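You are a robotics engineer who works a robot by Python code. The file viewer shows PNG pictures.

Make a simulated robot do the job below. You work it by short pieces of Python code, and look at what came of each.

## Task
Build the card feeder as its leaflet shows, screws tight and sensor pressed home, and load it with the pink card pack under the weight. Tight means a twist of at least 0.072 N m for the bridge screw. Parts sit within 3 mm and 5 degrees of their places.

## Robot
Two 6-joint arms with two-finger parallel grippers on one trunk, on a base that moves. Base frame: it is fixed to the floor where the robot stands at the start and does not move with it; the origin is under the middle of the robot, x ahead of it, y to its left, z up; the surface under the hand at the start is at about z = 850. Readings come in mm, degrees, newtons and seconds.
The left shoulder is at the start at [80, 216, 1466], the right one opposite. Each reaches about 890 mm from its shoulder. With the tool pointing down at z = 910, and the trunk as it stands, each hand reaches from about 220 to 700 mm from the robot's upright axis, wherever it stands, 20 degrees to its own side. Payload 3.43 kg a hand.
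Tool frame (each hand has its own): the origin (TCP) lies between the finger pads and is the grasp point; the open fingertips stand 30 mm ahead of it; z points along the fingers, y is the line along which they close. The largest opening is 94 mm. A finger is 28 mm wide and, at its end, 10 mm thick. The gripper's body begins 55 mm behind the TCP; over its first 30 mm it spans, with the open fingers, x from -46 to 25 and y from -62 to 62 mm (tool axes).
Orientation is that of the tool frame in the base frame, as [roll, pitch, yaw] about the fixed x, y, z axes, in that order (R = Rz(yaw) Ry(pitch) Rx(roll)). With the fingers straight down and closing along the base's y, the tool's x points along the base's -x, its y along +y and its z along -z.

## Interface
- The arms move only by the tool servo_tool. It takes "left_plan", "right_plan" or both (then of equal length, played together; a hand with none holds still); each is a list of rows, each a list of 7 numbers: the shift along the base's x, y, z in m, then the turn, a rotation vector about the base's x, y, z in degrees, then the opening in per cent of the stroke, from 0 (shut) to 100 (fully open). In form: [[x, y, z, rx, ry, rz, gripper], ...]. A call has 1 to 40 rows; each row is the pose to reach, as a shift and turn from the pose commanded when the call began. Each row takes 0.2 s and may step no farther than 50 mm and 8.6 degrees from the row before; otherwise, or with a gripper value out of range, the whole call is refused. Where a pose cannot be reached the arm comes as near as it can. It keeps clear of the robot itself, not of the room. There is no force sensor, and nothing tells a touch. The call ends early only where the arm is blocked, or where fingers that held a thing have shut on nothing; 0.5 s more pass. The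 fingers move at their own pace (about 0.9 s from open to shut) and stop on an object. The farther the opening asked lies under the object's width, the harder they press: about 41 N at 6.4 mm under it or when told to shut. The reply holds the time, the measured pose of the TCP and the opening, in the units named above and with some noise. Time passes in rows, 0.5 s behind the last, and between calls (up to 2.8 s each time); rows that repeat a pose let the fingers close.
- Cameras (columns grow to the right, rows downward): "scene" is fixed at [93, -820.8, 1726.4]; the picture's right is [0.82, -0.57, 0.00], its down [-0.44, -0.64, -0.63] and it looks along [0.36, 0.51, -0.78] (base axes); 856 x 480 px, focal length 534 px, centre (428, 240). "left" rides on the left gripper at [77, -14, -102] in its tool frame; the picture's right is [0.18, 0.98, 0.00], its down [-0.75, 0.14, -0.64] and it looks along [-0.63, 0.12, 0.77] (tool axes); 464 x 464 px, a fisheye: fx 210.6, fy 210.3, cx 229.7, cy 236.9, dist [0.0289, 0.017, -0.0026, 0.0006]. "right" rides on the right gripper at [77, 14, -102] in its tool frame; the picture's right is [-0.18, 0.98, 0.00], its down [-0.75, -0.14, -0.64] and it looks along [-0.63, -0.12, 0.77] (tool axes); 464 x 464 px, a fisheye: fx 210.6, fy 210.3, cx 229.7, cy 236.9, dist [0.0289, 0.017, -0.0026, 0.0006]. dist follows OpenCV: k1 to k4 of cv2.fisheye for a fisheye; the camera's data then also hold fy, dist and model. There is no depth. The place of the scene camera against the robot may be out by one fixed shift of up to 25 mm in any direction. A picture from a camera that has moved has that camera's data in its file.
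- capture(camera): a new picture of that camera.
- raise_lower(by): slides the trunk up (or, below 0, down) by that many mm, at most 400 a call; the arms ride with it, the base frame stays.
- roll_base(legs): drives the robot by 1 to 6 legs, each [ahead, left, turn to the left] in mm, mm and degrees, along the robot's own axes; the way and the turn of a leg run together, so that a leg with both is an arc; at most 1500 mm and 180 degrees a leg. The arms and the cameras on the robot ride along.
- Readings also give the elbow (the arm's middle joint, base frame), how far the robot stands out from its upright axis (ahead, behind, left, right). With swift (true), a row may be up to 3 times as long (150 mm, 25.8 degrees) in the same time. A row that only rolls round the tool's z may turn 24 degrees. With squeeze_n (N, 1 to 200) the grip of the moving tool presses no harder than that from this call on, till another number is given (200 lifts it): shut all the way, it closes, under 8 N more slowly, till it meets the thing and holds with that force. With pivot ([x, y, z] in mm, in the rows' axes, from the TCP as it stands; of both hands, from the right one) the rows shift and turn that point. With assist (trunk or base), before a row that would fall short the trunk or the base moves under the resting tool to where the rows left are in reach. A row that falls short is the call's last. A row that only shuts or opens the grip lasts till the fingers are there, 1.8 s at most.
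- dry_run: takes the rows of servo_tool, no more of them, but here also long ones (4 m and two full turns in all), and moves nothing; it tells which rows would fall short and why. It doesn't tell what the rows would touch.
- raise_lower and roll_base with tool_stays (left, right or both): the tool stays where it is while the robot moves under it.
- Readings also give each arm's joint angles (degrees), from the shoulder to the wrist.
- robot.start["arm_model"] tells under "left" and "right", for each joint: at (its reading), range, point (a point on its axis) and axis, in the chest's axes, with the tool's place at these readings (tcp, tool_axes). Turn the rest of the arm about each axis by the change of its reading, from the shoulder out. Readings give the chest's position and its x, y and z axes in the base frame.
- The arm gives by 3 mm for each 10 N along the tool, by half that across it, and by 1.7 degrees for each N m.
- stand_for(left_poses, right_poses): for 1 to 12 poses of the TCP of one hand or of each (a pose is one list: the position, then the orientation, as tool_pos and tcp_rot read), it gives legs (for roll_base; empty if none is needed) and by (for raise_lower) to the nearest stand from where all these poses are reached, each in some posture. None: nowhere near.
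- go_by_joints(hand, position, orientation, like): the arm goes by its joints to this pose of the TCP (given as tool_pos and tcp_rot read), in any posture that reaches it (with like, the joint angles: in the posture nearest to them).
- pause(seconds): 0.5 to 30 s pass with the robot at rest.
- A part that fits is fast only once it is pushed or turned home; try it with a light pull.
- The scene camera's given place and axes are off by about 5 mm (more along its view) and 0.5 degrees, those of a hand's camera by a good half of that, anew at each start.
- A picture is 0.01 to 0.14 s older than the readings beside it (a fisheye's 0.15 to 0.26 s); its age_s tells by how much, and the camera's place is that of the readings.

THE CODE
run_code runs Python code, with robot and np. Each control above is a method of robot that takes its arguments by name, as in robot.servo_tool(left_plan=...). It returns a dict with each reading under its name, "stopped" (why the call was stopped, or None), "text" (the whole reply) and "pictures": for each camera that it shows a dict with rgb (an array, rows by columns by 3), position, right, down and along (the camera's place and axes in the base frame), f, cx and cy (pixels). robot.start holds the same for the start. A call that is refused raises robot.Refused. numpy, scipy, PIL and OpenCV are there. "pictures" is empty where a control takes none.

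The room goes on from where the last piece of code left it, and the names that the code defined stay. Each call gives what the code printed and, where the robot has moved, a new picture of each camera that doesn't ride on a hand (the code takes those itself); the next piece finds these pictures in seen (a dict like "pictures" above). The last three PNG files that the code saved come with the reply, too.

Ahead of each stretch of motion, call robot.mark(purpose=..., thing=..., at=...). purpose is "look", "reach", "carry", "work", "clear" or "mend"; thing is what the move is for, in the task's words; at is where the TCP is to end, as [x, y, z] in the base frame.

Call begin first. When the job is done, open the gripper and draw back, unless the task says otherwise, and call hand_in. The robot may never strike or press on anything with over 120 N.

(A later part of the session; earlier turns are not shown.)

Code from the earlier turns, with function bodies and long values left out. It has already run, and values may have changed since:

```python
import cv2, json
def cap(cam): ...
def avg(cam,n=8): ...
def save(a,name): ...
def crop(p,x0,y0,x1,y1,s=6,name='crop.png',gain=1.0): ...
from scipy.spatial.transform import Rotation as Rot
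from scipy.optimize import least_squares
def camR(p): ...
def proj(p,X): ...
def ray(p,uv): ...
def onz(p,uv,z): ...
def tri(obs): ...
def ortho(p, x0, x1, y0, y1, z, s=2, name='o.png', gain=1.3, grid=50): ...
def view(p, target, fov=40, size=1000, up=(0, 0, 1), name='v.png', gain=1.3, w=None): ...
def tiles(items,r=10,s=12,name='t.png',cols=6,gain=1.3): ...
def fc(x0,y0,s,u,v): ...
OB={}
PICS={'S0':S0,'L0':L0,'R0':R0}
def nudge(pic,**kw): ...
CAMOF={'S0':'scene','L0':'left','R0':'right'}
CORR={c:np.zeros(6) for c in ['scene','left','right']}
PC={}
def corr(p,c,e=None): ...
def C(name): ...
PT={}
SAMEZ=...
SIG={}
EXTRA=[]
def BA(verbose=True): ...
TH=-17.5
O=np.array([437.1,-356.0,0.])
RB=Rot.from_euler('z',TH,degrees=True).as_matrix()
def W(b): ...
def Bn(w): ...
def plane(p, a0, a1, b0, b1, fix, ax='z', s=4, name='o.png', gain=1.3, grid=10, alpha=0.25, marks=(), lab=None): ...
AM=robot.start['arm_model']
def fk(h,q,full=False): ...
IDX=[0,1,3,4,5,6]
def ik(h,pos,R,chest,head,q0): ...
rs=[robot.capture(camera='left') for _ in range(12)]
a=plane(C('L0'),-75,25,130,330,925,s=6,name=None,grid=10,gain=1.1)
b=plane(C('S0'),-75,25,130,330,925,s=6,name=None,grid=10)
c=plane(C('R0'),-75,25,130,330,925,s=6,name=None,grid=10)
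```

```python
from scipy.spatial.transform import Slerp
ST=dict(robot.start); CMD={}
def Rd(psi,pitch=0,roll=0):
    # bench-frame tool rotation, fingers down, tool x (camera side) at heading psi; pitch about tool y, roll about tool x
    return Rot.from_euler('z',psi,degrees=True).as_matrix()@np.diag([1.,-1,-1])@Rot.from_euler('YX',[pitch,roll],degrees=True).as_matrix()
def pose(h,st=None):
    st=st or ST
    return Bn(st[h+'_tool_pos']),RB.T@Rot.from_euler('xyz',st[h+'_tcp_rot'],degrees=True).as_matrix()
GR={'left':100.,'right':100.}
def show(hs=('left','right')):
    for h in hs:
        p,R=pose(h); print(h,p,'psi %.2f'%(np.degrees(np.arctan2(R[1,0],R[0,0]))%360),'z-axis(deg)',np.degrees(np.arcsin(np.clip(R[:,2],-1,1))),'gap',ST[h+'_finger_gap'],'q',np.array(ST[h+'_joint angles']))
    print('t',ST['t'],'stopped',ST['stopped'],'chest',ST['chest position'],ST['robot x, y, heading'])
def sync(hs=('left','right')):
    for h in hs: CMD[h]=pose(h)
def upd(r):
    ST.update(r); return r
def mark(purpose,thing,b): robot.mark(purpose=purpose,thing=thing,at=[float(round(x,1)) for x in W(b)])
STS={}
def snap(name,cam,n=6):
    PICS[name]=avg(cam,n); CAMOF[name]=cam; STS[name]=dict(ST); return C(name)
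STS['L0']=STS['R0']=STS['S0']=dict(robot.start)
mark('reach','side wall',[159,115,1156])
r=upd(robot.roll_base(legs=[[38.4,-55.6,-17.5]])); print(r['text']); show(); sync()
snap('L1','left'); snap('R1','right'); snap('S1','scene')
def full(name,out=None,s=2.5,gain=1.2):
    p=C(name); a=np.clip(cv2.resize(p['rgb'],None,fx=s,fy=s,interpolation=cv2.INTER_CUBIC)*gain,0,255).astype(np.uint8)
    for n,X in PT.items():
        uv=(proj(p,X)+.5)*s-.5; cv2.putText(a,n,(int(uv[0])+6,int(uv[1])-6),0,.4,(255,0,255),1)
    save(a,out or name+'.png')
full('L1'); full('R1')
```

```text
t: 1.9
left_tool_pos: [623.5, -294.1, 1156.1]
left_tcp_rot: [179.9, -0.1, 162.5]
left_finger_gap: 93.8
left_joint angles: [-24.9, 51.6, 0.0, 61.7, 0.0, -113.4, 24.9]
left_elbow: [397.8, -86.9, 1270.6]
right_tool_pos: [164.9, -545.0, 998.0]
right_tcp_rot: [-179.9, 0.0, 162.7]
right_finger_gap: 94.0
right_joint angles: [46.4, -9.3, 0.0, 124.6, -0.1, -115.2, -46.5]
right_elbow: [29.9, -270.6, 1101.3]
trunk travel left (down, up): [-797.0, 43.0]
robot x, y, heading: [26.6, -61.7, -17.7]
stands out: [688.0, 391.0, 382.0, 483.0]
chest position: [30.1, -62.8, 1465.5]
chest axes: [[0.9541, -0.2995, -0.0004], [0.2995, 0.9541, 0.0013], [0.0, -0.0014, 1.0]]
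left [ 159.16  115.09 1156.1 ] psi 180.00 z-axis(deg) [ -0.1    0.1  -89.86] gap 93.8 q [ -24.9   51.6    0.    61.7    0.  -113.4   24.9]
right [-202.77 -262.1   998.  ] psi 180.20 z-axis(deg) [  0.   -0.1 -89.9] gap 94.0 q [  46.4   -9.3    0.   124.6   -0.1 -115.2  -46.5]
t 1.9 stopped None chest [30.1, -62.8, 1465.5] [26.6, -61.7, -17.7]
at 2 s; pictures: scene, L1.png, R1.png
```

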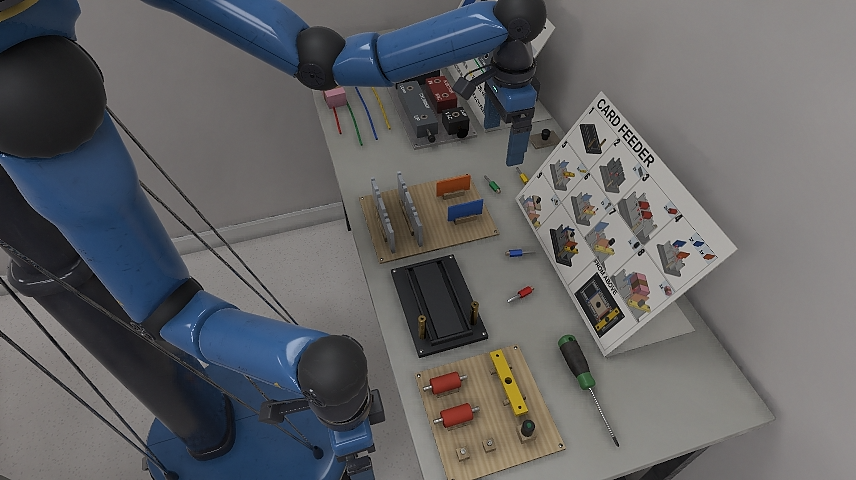

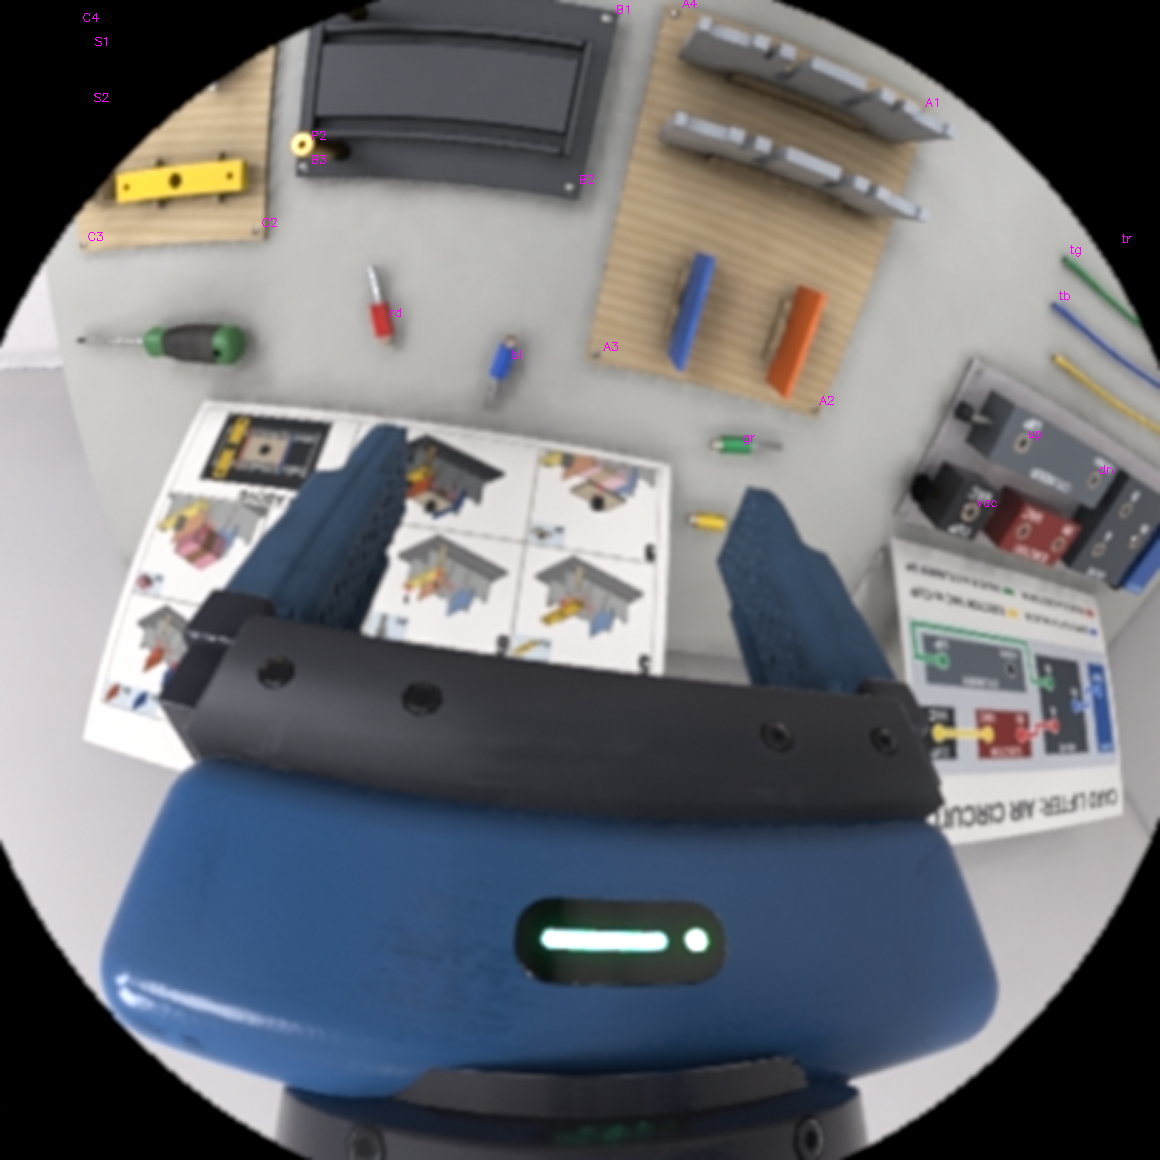

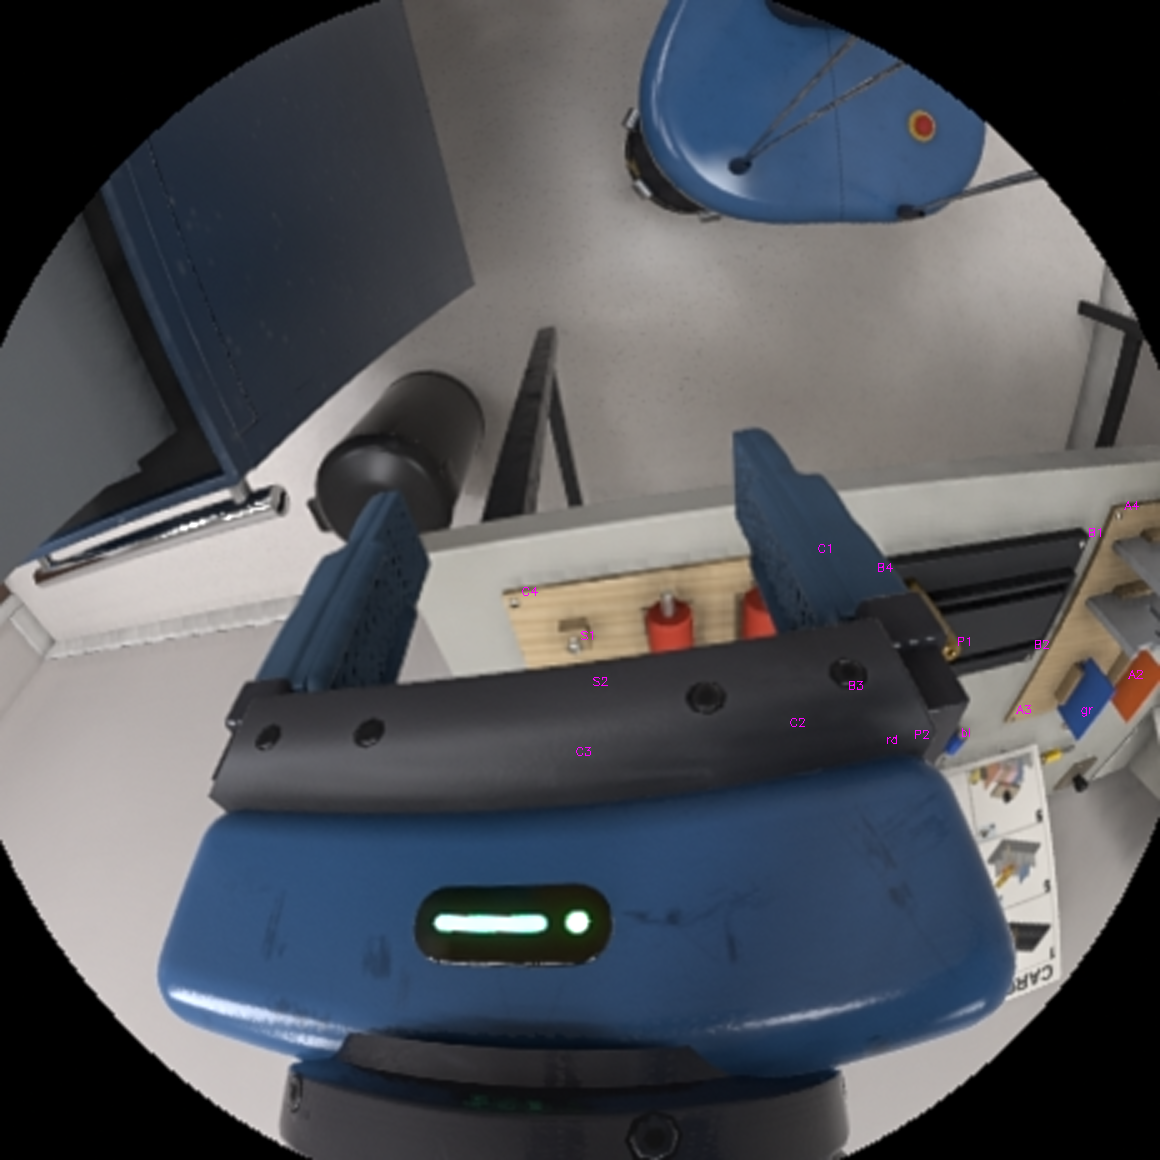

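```python
def mount(name):
    h=CAMOF[name]; st=STS[name]; p=PICS[name]
    R=Rot.from_euler('xyz',st[h+'_tcp_rot'],degrees=True).as_matrix()
    return R.T@(p['position']-st[h+'_tool_pos']),R.T@camR(p)
for n in ['L0','L1','R0','R1']:
    t,R=mount(n); print(n,t,np.degrees(Rot.from_matrix(R).as_rotvec()))
def predict(name,keys,out='t.png',**kw):
    p=C(name); OB.setdefault(name,{})
    for k in keys: OB[name][k]=tuple(proj(p,PT[k]))
    tiles([(k,p,OB[name][k]) for k in keys],name=out,**kw)
predict('L1','A2 A3 A4 B1 B2 B3 P2 C2 C3 rd bl gr up dn vac tb tg'.split(),'t1.png',gain=1.1)
predict('R1','C4 S1 P1 B1 B2 A4 A3'.split(),'t2.png')
v=view(C('L1'),W([300,20,930]),45,w=1800,name='v3.png',gain=1.0)
```

```text
L0 [  77.98  -14.06 -101.32] [-33.16 -27.66  75.79]
L1 [  77.93  -14.59 -100.79] [-33.27 -27.6   75.87]
R0 [  78.32   15.25 -101.29] [-28.96 -34.79  96.13]
R1 [  77.18   15.58 -101.63] [-29.02 -34.99  96.06]
at 2 s; pictures: t1.png, t2.png, v3.png
```

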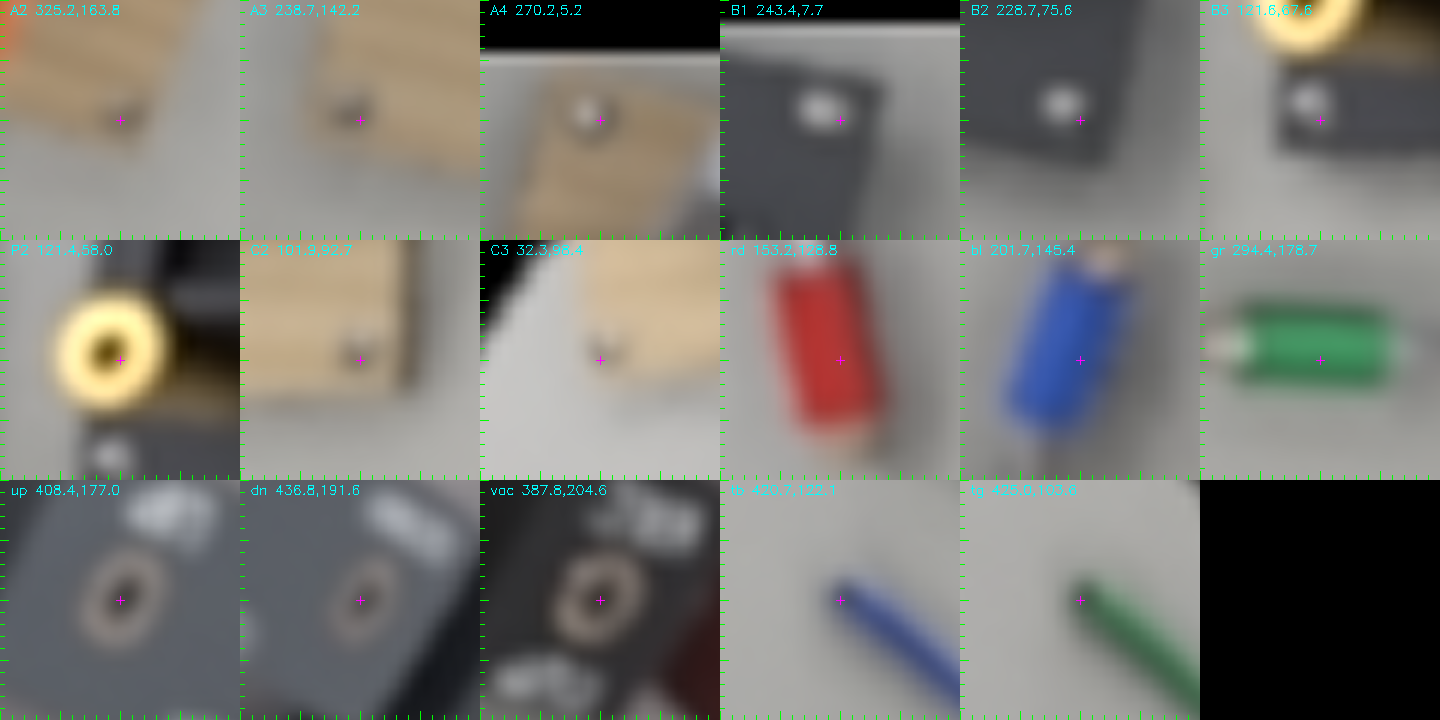

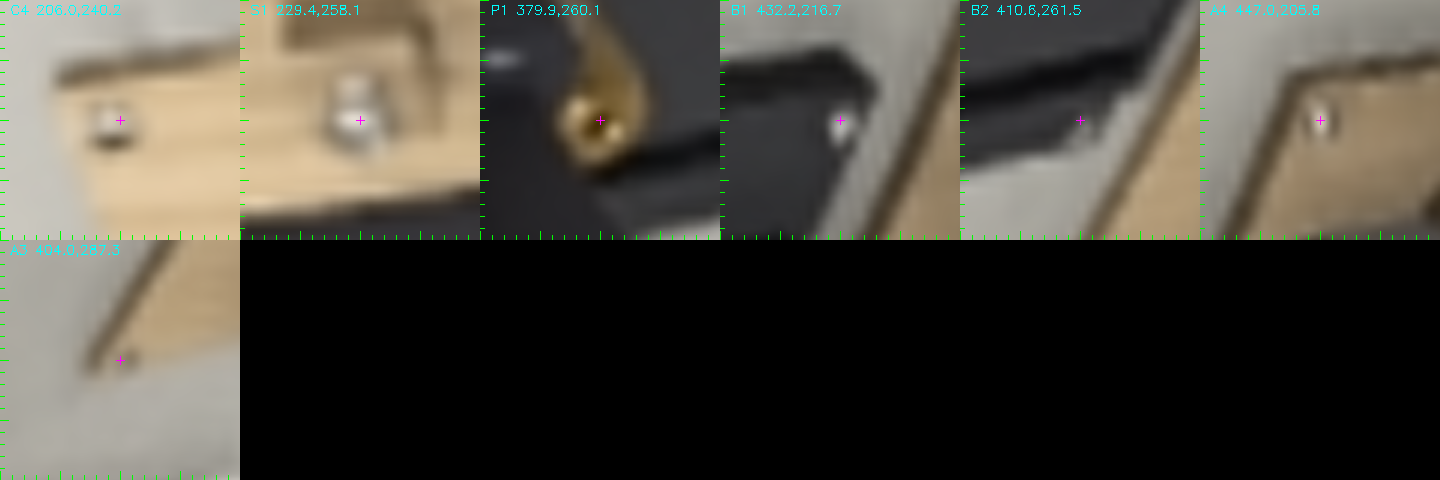

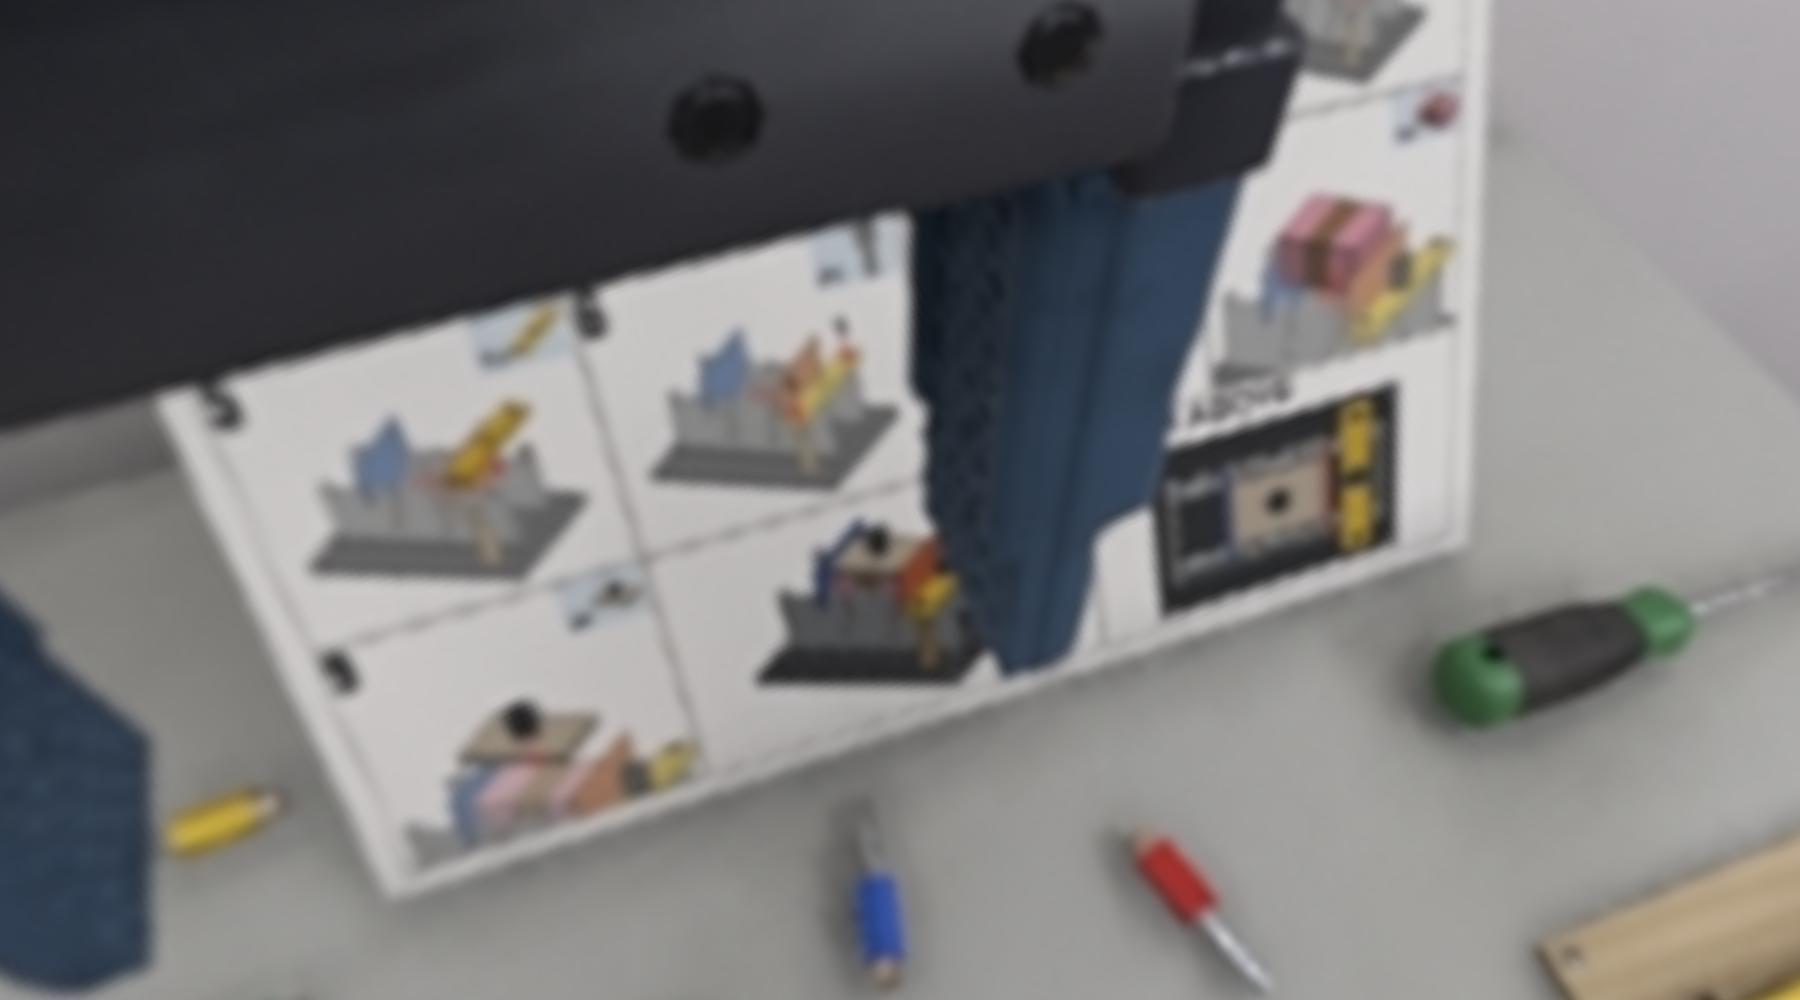

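```python
nudge('L1',A2=(0,-.6),A3=(-.8,-.9),A4=(-.7,-.5),B1=(-1.3,-.7),B2=(-1.4,-1.1),B3=(-1.1,-1.5),P2=(-.9,-.6),C2=(-.3,-1),C3=(.3,-1),rd=(-1,-1),bl=(-1.1,-.8),gr=(-.6,-1.1),up=(.4,-.2),dn=(.2,0),vac=(0,-.3),tb=(.4,-.5),tg=(.5,-.4))
nudge('R1',C4=(-.8,.4),S1=(0,.6),P1=(-.3,.5),B1=(.2,.6),B2=(.4,.6),A4=(0,0),A3=(.2,-.1))
for k in 'rd bl gr tb tg tr S1 S2'.split(): SIG[k]=.5
for k in 'P1 P2 H1 H2 H3'.split(): SIG[k]=.2
OB['S0'].update({k:fc(400,320,6,*v) for k,v in dict(H1=(585,213),H2=(650,363),H3=(718,524)).items()})
OB['L1'].update({k:fc(0,0,2.5,*v) for k,v in dict(H1=(229,175),H2=(175,181),H3=(126,187)).items()})
for k in ['H1','H2','H3']: PT[k]=tri([(C(n),OB[n][k]) for n in ['S0','L1']])[0]
BA(False)
PT.update(Wa=W([-50,262.6,924]),Wb=W([-50,196.8,924]),Wc=W([10,262.6,924]),Wd=W([10,196.8,924]))
items=[]
for n,ks in [('S0','Wa Wb Wc Wd H1 H2 H3'),('S1','A4'),('L0','Wa Wb Wc Wd'),('L1','Wa Wb Wc Wd H1 H2 H3'),('R0','Wa Wb Wc Wd')]:
    for k in ks.split():
        OB.setdefault(n,{})
        if k not in OB[n]: OB[n][k]=tuple(proj(C(n),PT[k]))
        items.append((n+k,C(n),OB[n][k]))
tiles(items,gain=1.1)
```

```text
cost 13.144337463257791 114
scene [  3.96 -10.6  -13.     0.91  -0.21   0.26] [3.6  3.38 3.64 0.16 0.18 0.17]
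left [ 1.69  0.13  1.3   0.08 -0.16 -0.14] [1.66 1.76 2.3  0.2  0.14 0.13]
right [-0.66 -0.94 -2.07  0.01 -0.16  0.21] [1.33 1.47 2.18 0.19 0.14 0.13]
at 2 s; pictures: t.png
```

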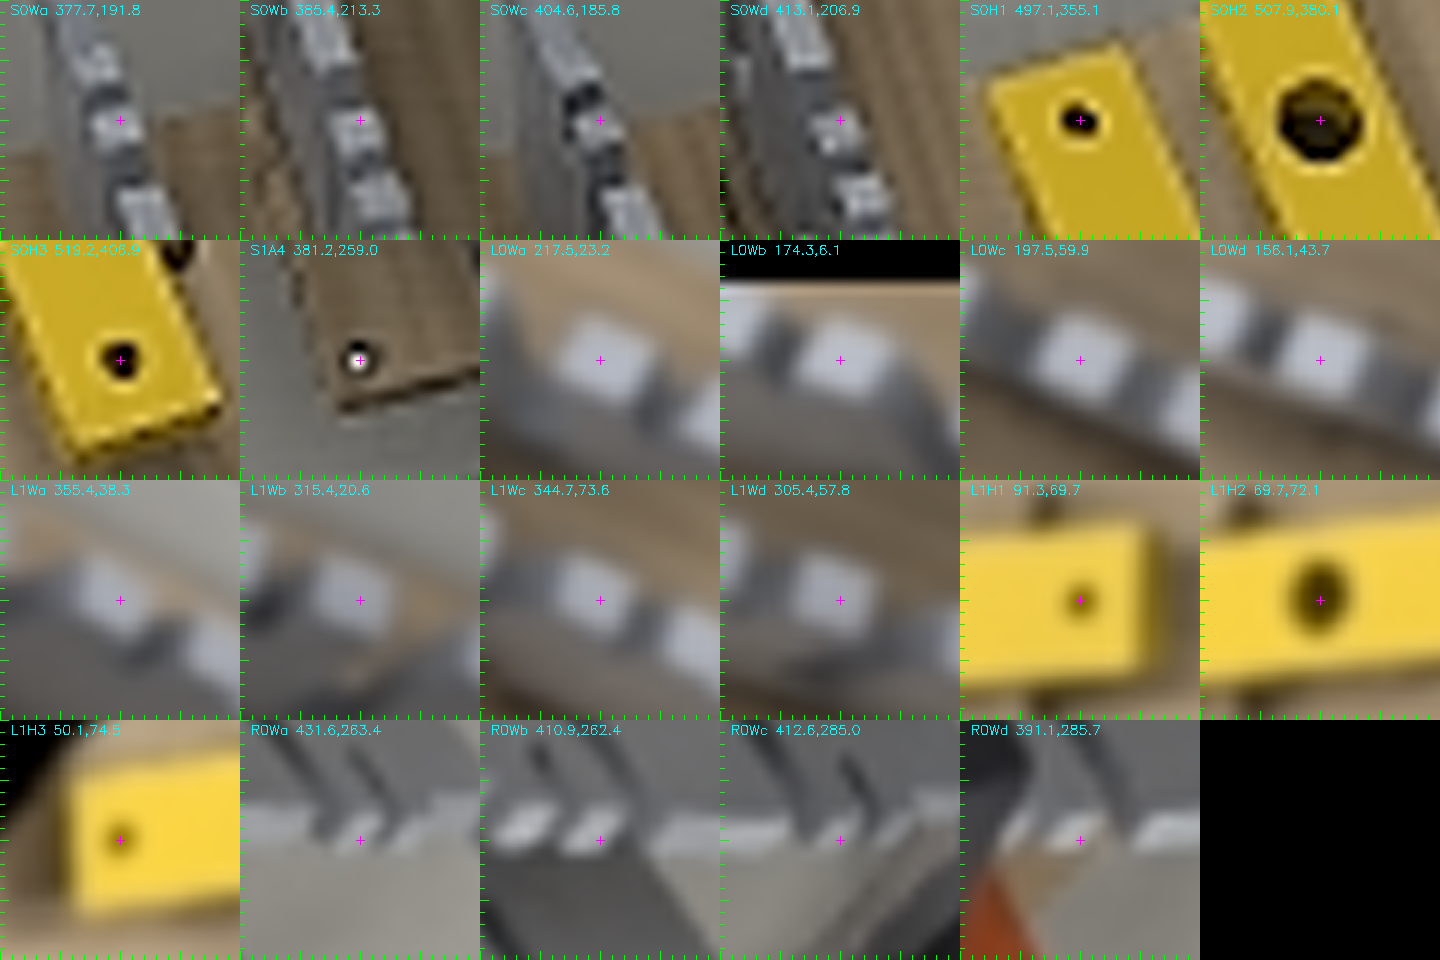

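```python
nudge('S0',Wa=(-.4,.3),Wb=(-.2,.6),Wc=(-.4,.4),Wd=(-.3,.8),H1=(-.1,0),H3=(.1,0))
nudge('L0',Wa=(.5,0),Wb=(.3,-.2),Wc=(.1,-.3),Wd=(.2,-.3))
nudge('L1',Wa=(-.6,-.4),Wb=(-.6,-.4),Wc=(-.4,-.5),Wd=(-.5,-.6),H2=(-.1,-.3),H3=(0,-.1))
nudge('R0',Wa=(-.1,-.5),Wb=(-.5,-.6),Wc=(-.3,-.7),Wd=(-.2,-.7))
SAMEZ+= [['Wa','Wb','Wc','Wd'],['H1','H2','H3']]
for k in 'Wa Wb Wc Wd'.split(): SIG[k]=.25
BA(False)
def pts(keys=None):
    for n in (keys.split() if keys else PT): print(n,Bn(PT[n]),end='; ')
    print()
pts()
def path(h,wps,v=220,w=40,blend=25,n=None,acc=.45):
    # wps: (pos, R or None, gap mm or None), bench frame; gives poses every 0.2 s on a rounded path
    P=[np.array(CMD[h][0])]; Rs=[CMD[h][1]]; G=[GR[h]]
    for p,R,g in wps:
        P.append(np.array(p,float)); Rs.append(Rs[-1] if R is None else R); G.append(G[-1] if g is None else g/.94)
    d=[max(np.linalg.norm(P[i+1]-P[i])/v,np.degrees(Rot.from_matrix(Rs[i+1]@Rs[i].T).magnitude())/w,1e-3) for i in range(len(wps))]
    T=np.r_[0,np.cumsum(d)]; P=np.array(P); sl=Slerp(T,Rot.from_matrix(Rs))
    lin=lambda t:np.array([np.interp(t,T,P[:,k]) for k in range(3)])
    def pos(t):
        for i in range(1,len(T)-1):
            a=d[i-1]*min(.5,blend/max(np.linalg.norm(P[i]-P[i-1]),1e-6)); b=d[i]*min(.5,blend/max(np.linalg.norm(P[i+1]-P[i]),1e-6))
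            if T[i]-a<t<T[i]+b:
                s=(t-T[i]+a)/(a+b); return (1-s)**2*lin(T[i]-a)+2*s*(1-s)*P[i]+s*s*lin(T[i]+b)
        return lin(t)
    n=n or max(1,int(np.ceil((T[-1]+min(acc,T[-1]))/.2)))
    tt=np.linspace(0,n*.2,400); sp=np.minimum(1,np.minimum(tt,n*.2-tt)/max(acc,1e-3))+1e-6; s=np.cumsum(sp); s=(s-s[0])/(s[-1]-s[0])*T[-1]
    ts=np.minimum(np.interp(np.arange(1,n+1)*.2,tt,s),T[-1]); ts[-1]=T[-1]
    return [(pos(t),sl(t).as_matrix(),G[min(np.searchsorted(T,t),len(G)-1)]) for t in ts]
def rows(h,ps):
    p0,R0_=CMD[h]
    return [[*map(float,RB@(p-p0)/1000),*map(float,np.degrees(RB@Rot.from_matrix(R@R0_.T).as_rotvec())),float(np.clip(g,0,100))] for p,R,g in ps]
MS={'left':[mount('L0'),mount('L1')],'right':[mount('R0'),mount('R1')]}
def true_pose(h,p=None):
    p=p or cap(h); t=np.mean([m[0] for m in MS[h]],0); Rm=Rot.from_matrix([m[1] for m in MS[h]]).mean().as_matrix()
    R=camR(p)@Rm.T; return Bn(p['position']-R@t),RB.T@R
NOW={}
def after(hs):
    for h in ('left','right'):
        PICS['_']=cap(h); CAMOF['_']=h; STS['_']=ST; MS[h].append(mount('_')); NOW[h]=true_pose(h,PICS['_'])
        if h in hs:
            p,R=NOW[h]; print(h,'cmd',CMD[h][0],'is',p,'err',p-CMD[h][0],np.degrees(Rot.from_matrix(R@CMD[h][1].T).as_rotvec()),'read',pose(h)[0],'gap',ST[h+'_finger_gap'],'q',np.array(ST[h+'_joint angles']))
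    print('t',ST['t'],'stopped',ST['stopped'],'chest',ST['chest position'])
def play(plans,dry=False,**kw):
    a={h+'_plan':rows(h,ps) for h,ps in plans.items()}
    if dry:
        r=robot.dry_run(**a); print(r['text']); return r
    r=upd(robot.servo_tool(**a,**kw))
    for h,ps in plans.items(): CMD[h]=(np.array(ps[-1][0],float),ps[-1][1]); GR[h]=ps[-1][2]
    after(plans)
    if r['stopped']: print(r['text']); raise RuntimeError('stopped')
    return r
def go(h,wps,dry=False,v=220,w=40,blend=25,acc=.45,**kw):
    return play({h:path(h,wps,v,w,blend,acc=acc)},dry,**kw)
def grip(h,gap,**kw): return play({h:[(CMD[h][0],CMD[h][1],gap/.94)]},**kw)
for h in ('left','right'): CMD[h]=true_pose(h)
wp=[([10,229.5,985],Rd(90),32)]
r=go('left',wp,dry=True)
mark('reach','side wall',[10,229.5,930])
r=go('left',wp); print(r['text']); print(r['pictures'].keys())
snap('L2','left'); full('L2')
```

```text
cost 16.378934547364278 147
scene [  3.55 -10.19 -12.62   0.92  -0.2    0.3 ] [3.28 2.91 3.24 0.14 0.16 0.15]
left [ 1.88  0.43  1.33  0.15 -0.18 -0.12] [1.65 1.76 2.3  0.18 0.12 0.13]
right [-0.51 -1.39 -2.32 -0.01 -0.17  0.21] [1.3  1.44 2.17 0.17 0.13 0.12]
A1 [-78.92 322.11 855.27]; A2 [177.66 320.74 855.28]; A3 [176.89 135.25 855.27]; A4 [-79.76 135.99 855.26]; B1 [-62.53  94.36 861.34]; B2 [ 59.21  93.67 861.34]; B3 [ 58.72 -97.28 861.35]; B4 [-62.74 -96.68 861.33]; C1 [ -80.39 -138.64  855.28]; C2 [ 105.79 -138.98  855.28]; C3 [ 105.44 -325.43  855.27]; C4 [ -80.17 -324.18  855.27]; P1 [-51.45 -67.19 923.16]; P2 [ 48.4  -67.21 923.14]; S1 [ -52.31 -291.41  873.29]; S2 [  -7.45 -291.83  873.28]; bl [195.46  66.83 855.25]; dn [130.07 642.36 899.63]; gr [226.67 265.44 855.26]; rd [173.31 -30.46 855.26]; tb [  4.08 518.26 855.33]; tg [-37.91 508.5  855.33]; tr [-80.11 568.01 855.33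]; up [129.77 513.13 899.63]; vac [209.41 498.01 899.07]; H1 [  62.95 -151.51  872.35]; H2 [  63.   -201.56  872.34]; H3 [  62.74 -251.76  872.33]; Wa [-50.91 262.83 922.79]; Wb [-50.9  196.44 922.79]; Wc [  9.13 262.45 922.79]; Wd [  8.99 196.37 922.79]; 
every row is in reach
left cmd [ 10.  229.5 985. ] is [  8.89 230.96 985.69] err [-1.11  1.46  0.69] [-0.13  0.06 -0.14] read [  8.77 231.24 985.8 ] gap 32.6 q [ -19.3   13.3    0.    95.8    0.2 -109.1  -70.8]
t 5.1 stopped None chest [29.1, -60.9, 1464.6]
t: 5.1
left_tool_pos: [515.0, -138.1, 985.8]
left_tcp_rot: [-179.9, 0.1, 72.4]
left_finger_gap: 32.6
left_joint angles: [-19.3, 13.3, 0.0, 95.8, 0.2, -109.1, -70.8]
left_elbow: [267.9, 51.7, 1122.4]
right_tool_pos: [164.8, -543.3, 998.9]
right_tcp_rot: [-179.8, 0.1, 162.7]
right_finger_gap: 94.0
right_joint angles: [46.4, -9.3, 0.0, 124.5, -0.1, -115.1, -46.5]
right_elbow: [29.4, -271.7, 1101.8]
left joints allow a turn about the tool's z of: [100.0, -240.0]
trunk travel left (down, up): [-797.0, 43.0]
robot x, y, heading: [26.6, -61.5, -17.7]
stands out: [536.0, 391.0, 382.0, 482.0]
chest position: [29.1, -60.9, 1464.6]
chest axes: [[0.9542, -0.2992, -0.0001], [0.2992, 0.9542, 0.0001], [0.0001, -0.0001, 1.0]]
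dict_keys([])
at 5 s; pictures: scene, L2.png
```

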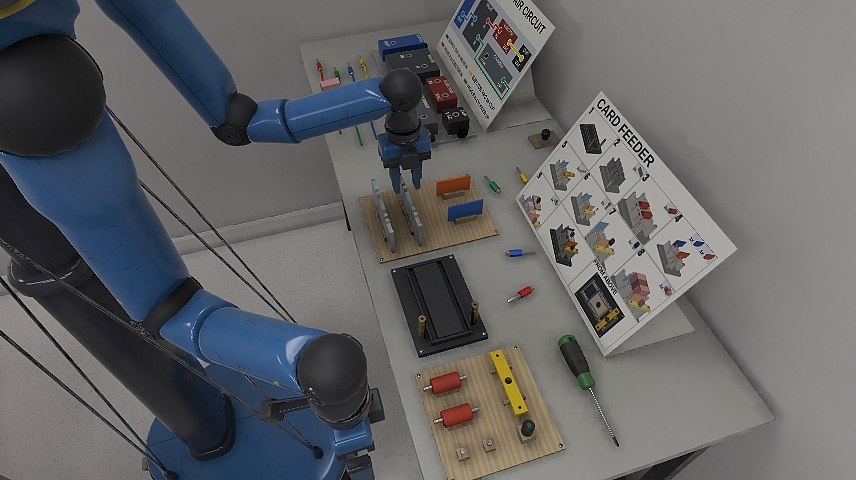

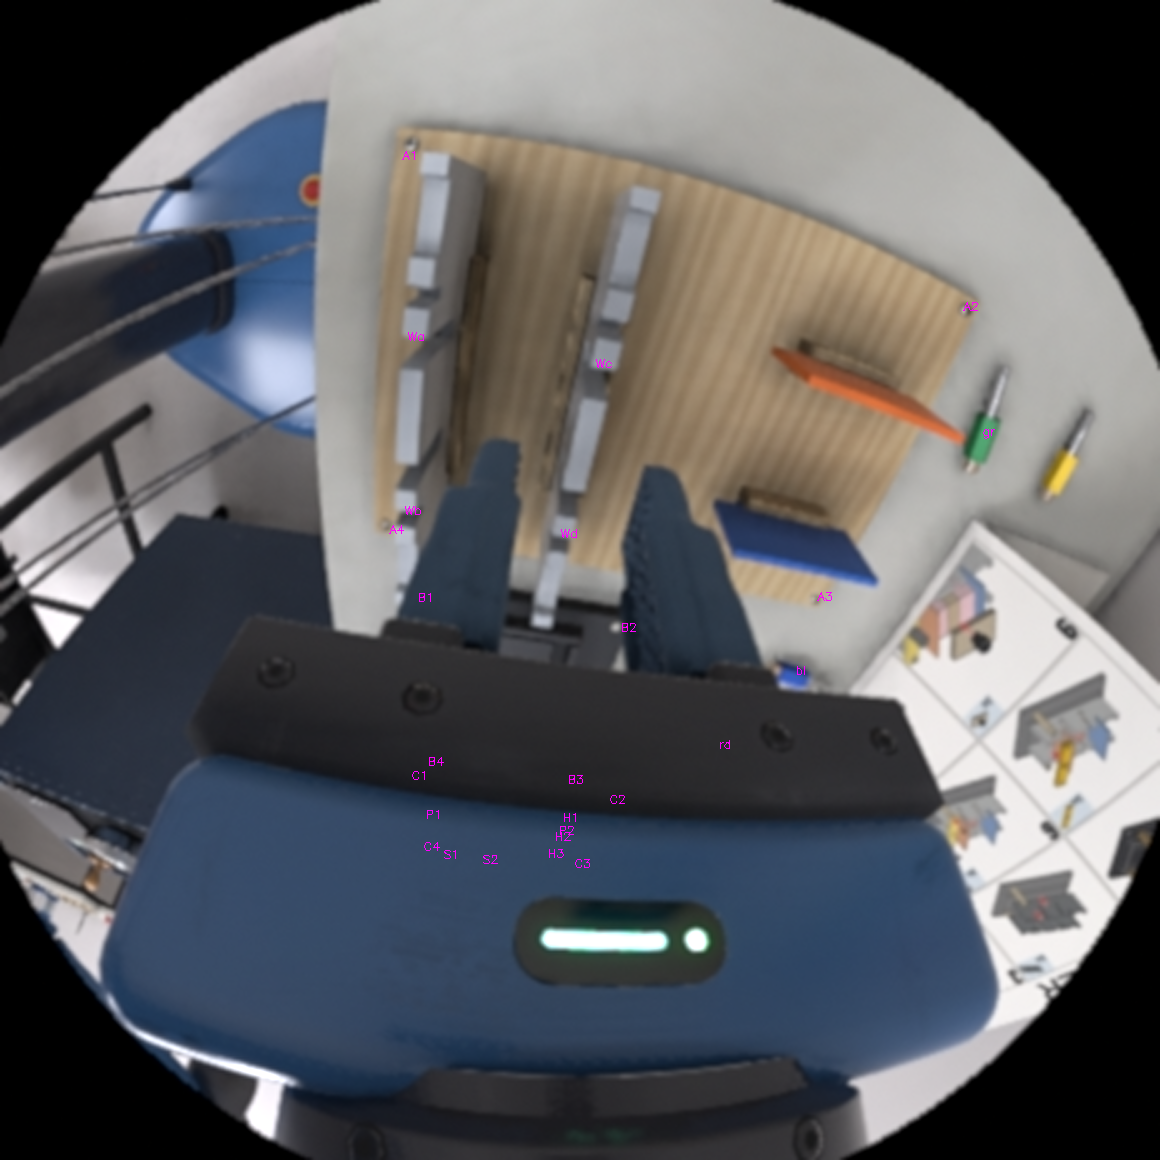

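```python
for h in ('left','right'): CMD[h]=true_pose(h)
predict('L2','A1 A2 A3 A4 B2 Wa Wb Wc Wd gr'.split(),'t1.png',gain=1.2,r=12,s=12,cols=5)
```

```text
at 5 s; pictures: t1.png
```

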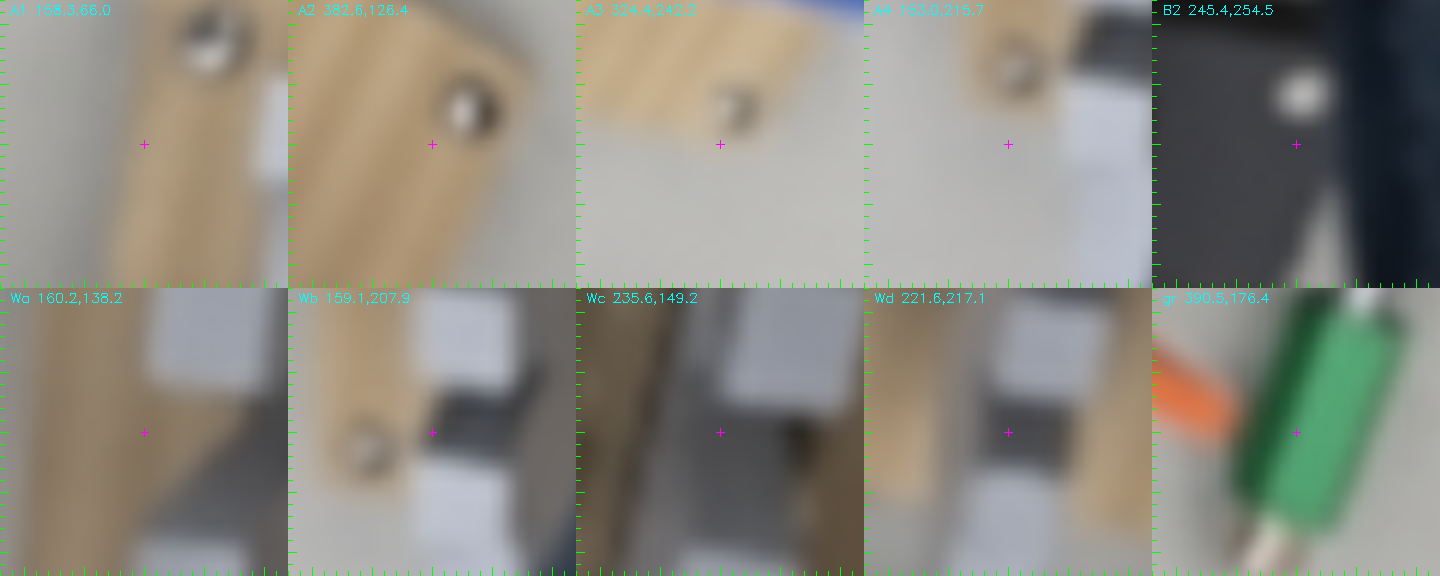

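```python
nudge('L2',A1=(5.8,-8.3),A2=(3.3,-2.6),A3=(1.4,-2.7),A4=(.9,-6.1),B2=(.5,-4.2),Wa=(5.8,-9.3),Wb=(2.8,-8),Wc=(6.2,-8.2),Wd=(3.7,-6.8),gr=(2.4,-1.2))
def retile(name,keys=None,out='t.png',**kw):
    tiles([(k,C(name),OB[name][k]) for k in (keys.split() if keys else OB[name])],name=out,**kw)
retile('L2',r=12,cols=5,out='t1.png')
def zoom(name,x0,y0,x1,y1,s=10,out='z.png',gam=.6,marks=(),gain=1.):
    p=PICS[name]; U,V=np.meshgrid(np.arange(x0,x1,1/s),np.arange(y0,y1,1/s))
    a=cv2.remap(p['rgb'].astype(np.float32),U.astype(np.float32),V.astype(np.float32),cv2.INTER_CUBIC)
    a=(255*(np.clip(a*gain,0,255)/255)**gam).astype(np.uint8); o=a.copy()
    for x in range(int(np.ceil(x0/10))*10,int(x1),10): cv2.line(o,(int((x-x0)*s),0),(int((x-x0)*s),a.shape[0]),(0,255,255),1)
    for y in range(int(np.ceil(y0/10))*10,int(y1),10): cv2.line(o,(0,int((y-y0)*s)),(a.shape[1],int((y-y0)*s)),(0,255,255),1)
    a=cv2.addWeighted(a,.85,o,.15,0)
    for x in range(int(np.ceil(x0/10))*10,int(x1),10): cv2.putText(a,str(x),(int((x-x0)*s)+2,12),0,.4,(255,0,255),1)
    for y in range(int(np.ceil(y0/10))*10,int(y1),10): cv2.putText(a,str(y),(2,int((y-y0)*s)-2),0,.4,(255,0,255),1)
    for m in marks: cv2.circle(a,(int(round((m[0]-x0)*s)),int(round((m[1]-y0)*s))),1,(0,255,0),-1)
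    if out: save(a,out)
    return a
def toolpts(name,X):
    h=CAMOF[name]; p,R=true_pose(h,PICS[name]); return W(np.array(X,float)@R.T+p)
def seg(a,b,n=15): return list(np.linspace(a,b,n))
def fing(g): return sum([seg([-7,s*g/2,30],[7,s*g/2,30])+seg([7,s*g/2,30],[7,s*(g/2+10),30],11)+seg([14,s*g/2,-30],[14,s*g/2,10],21) for s in (1,-1)],[])
_=zoom('L2',160,160,310,280,10,'z1.png',marks=proj(PICS['L2'],toolpts('L2',fing(32.6))))
_=zoom('L1',110,150,350,290,7,'z2.png',marks=proj(PICS['L1'],toolpts('L1',fing(93.8))))
```

```text
at 5 s; pictures: t1.png, z1.png, z2.png
```

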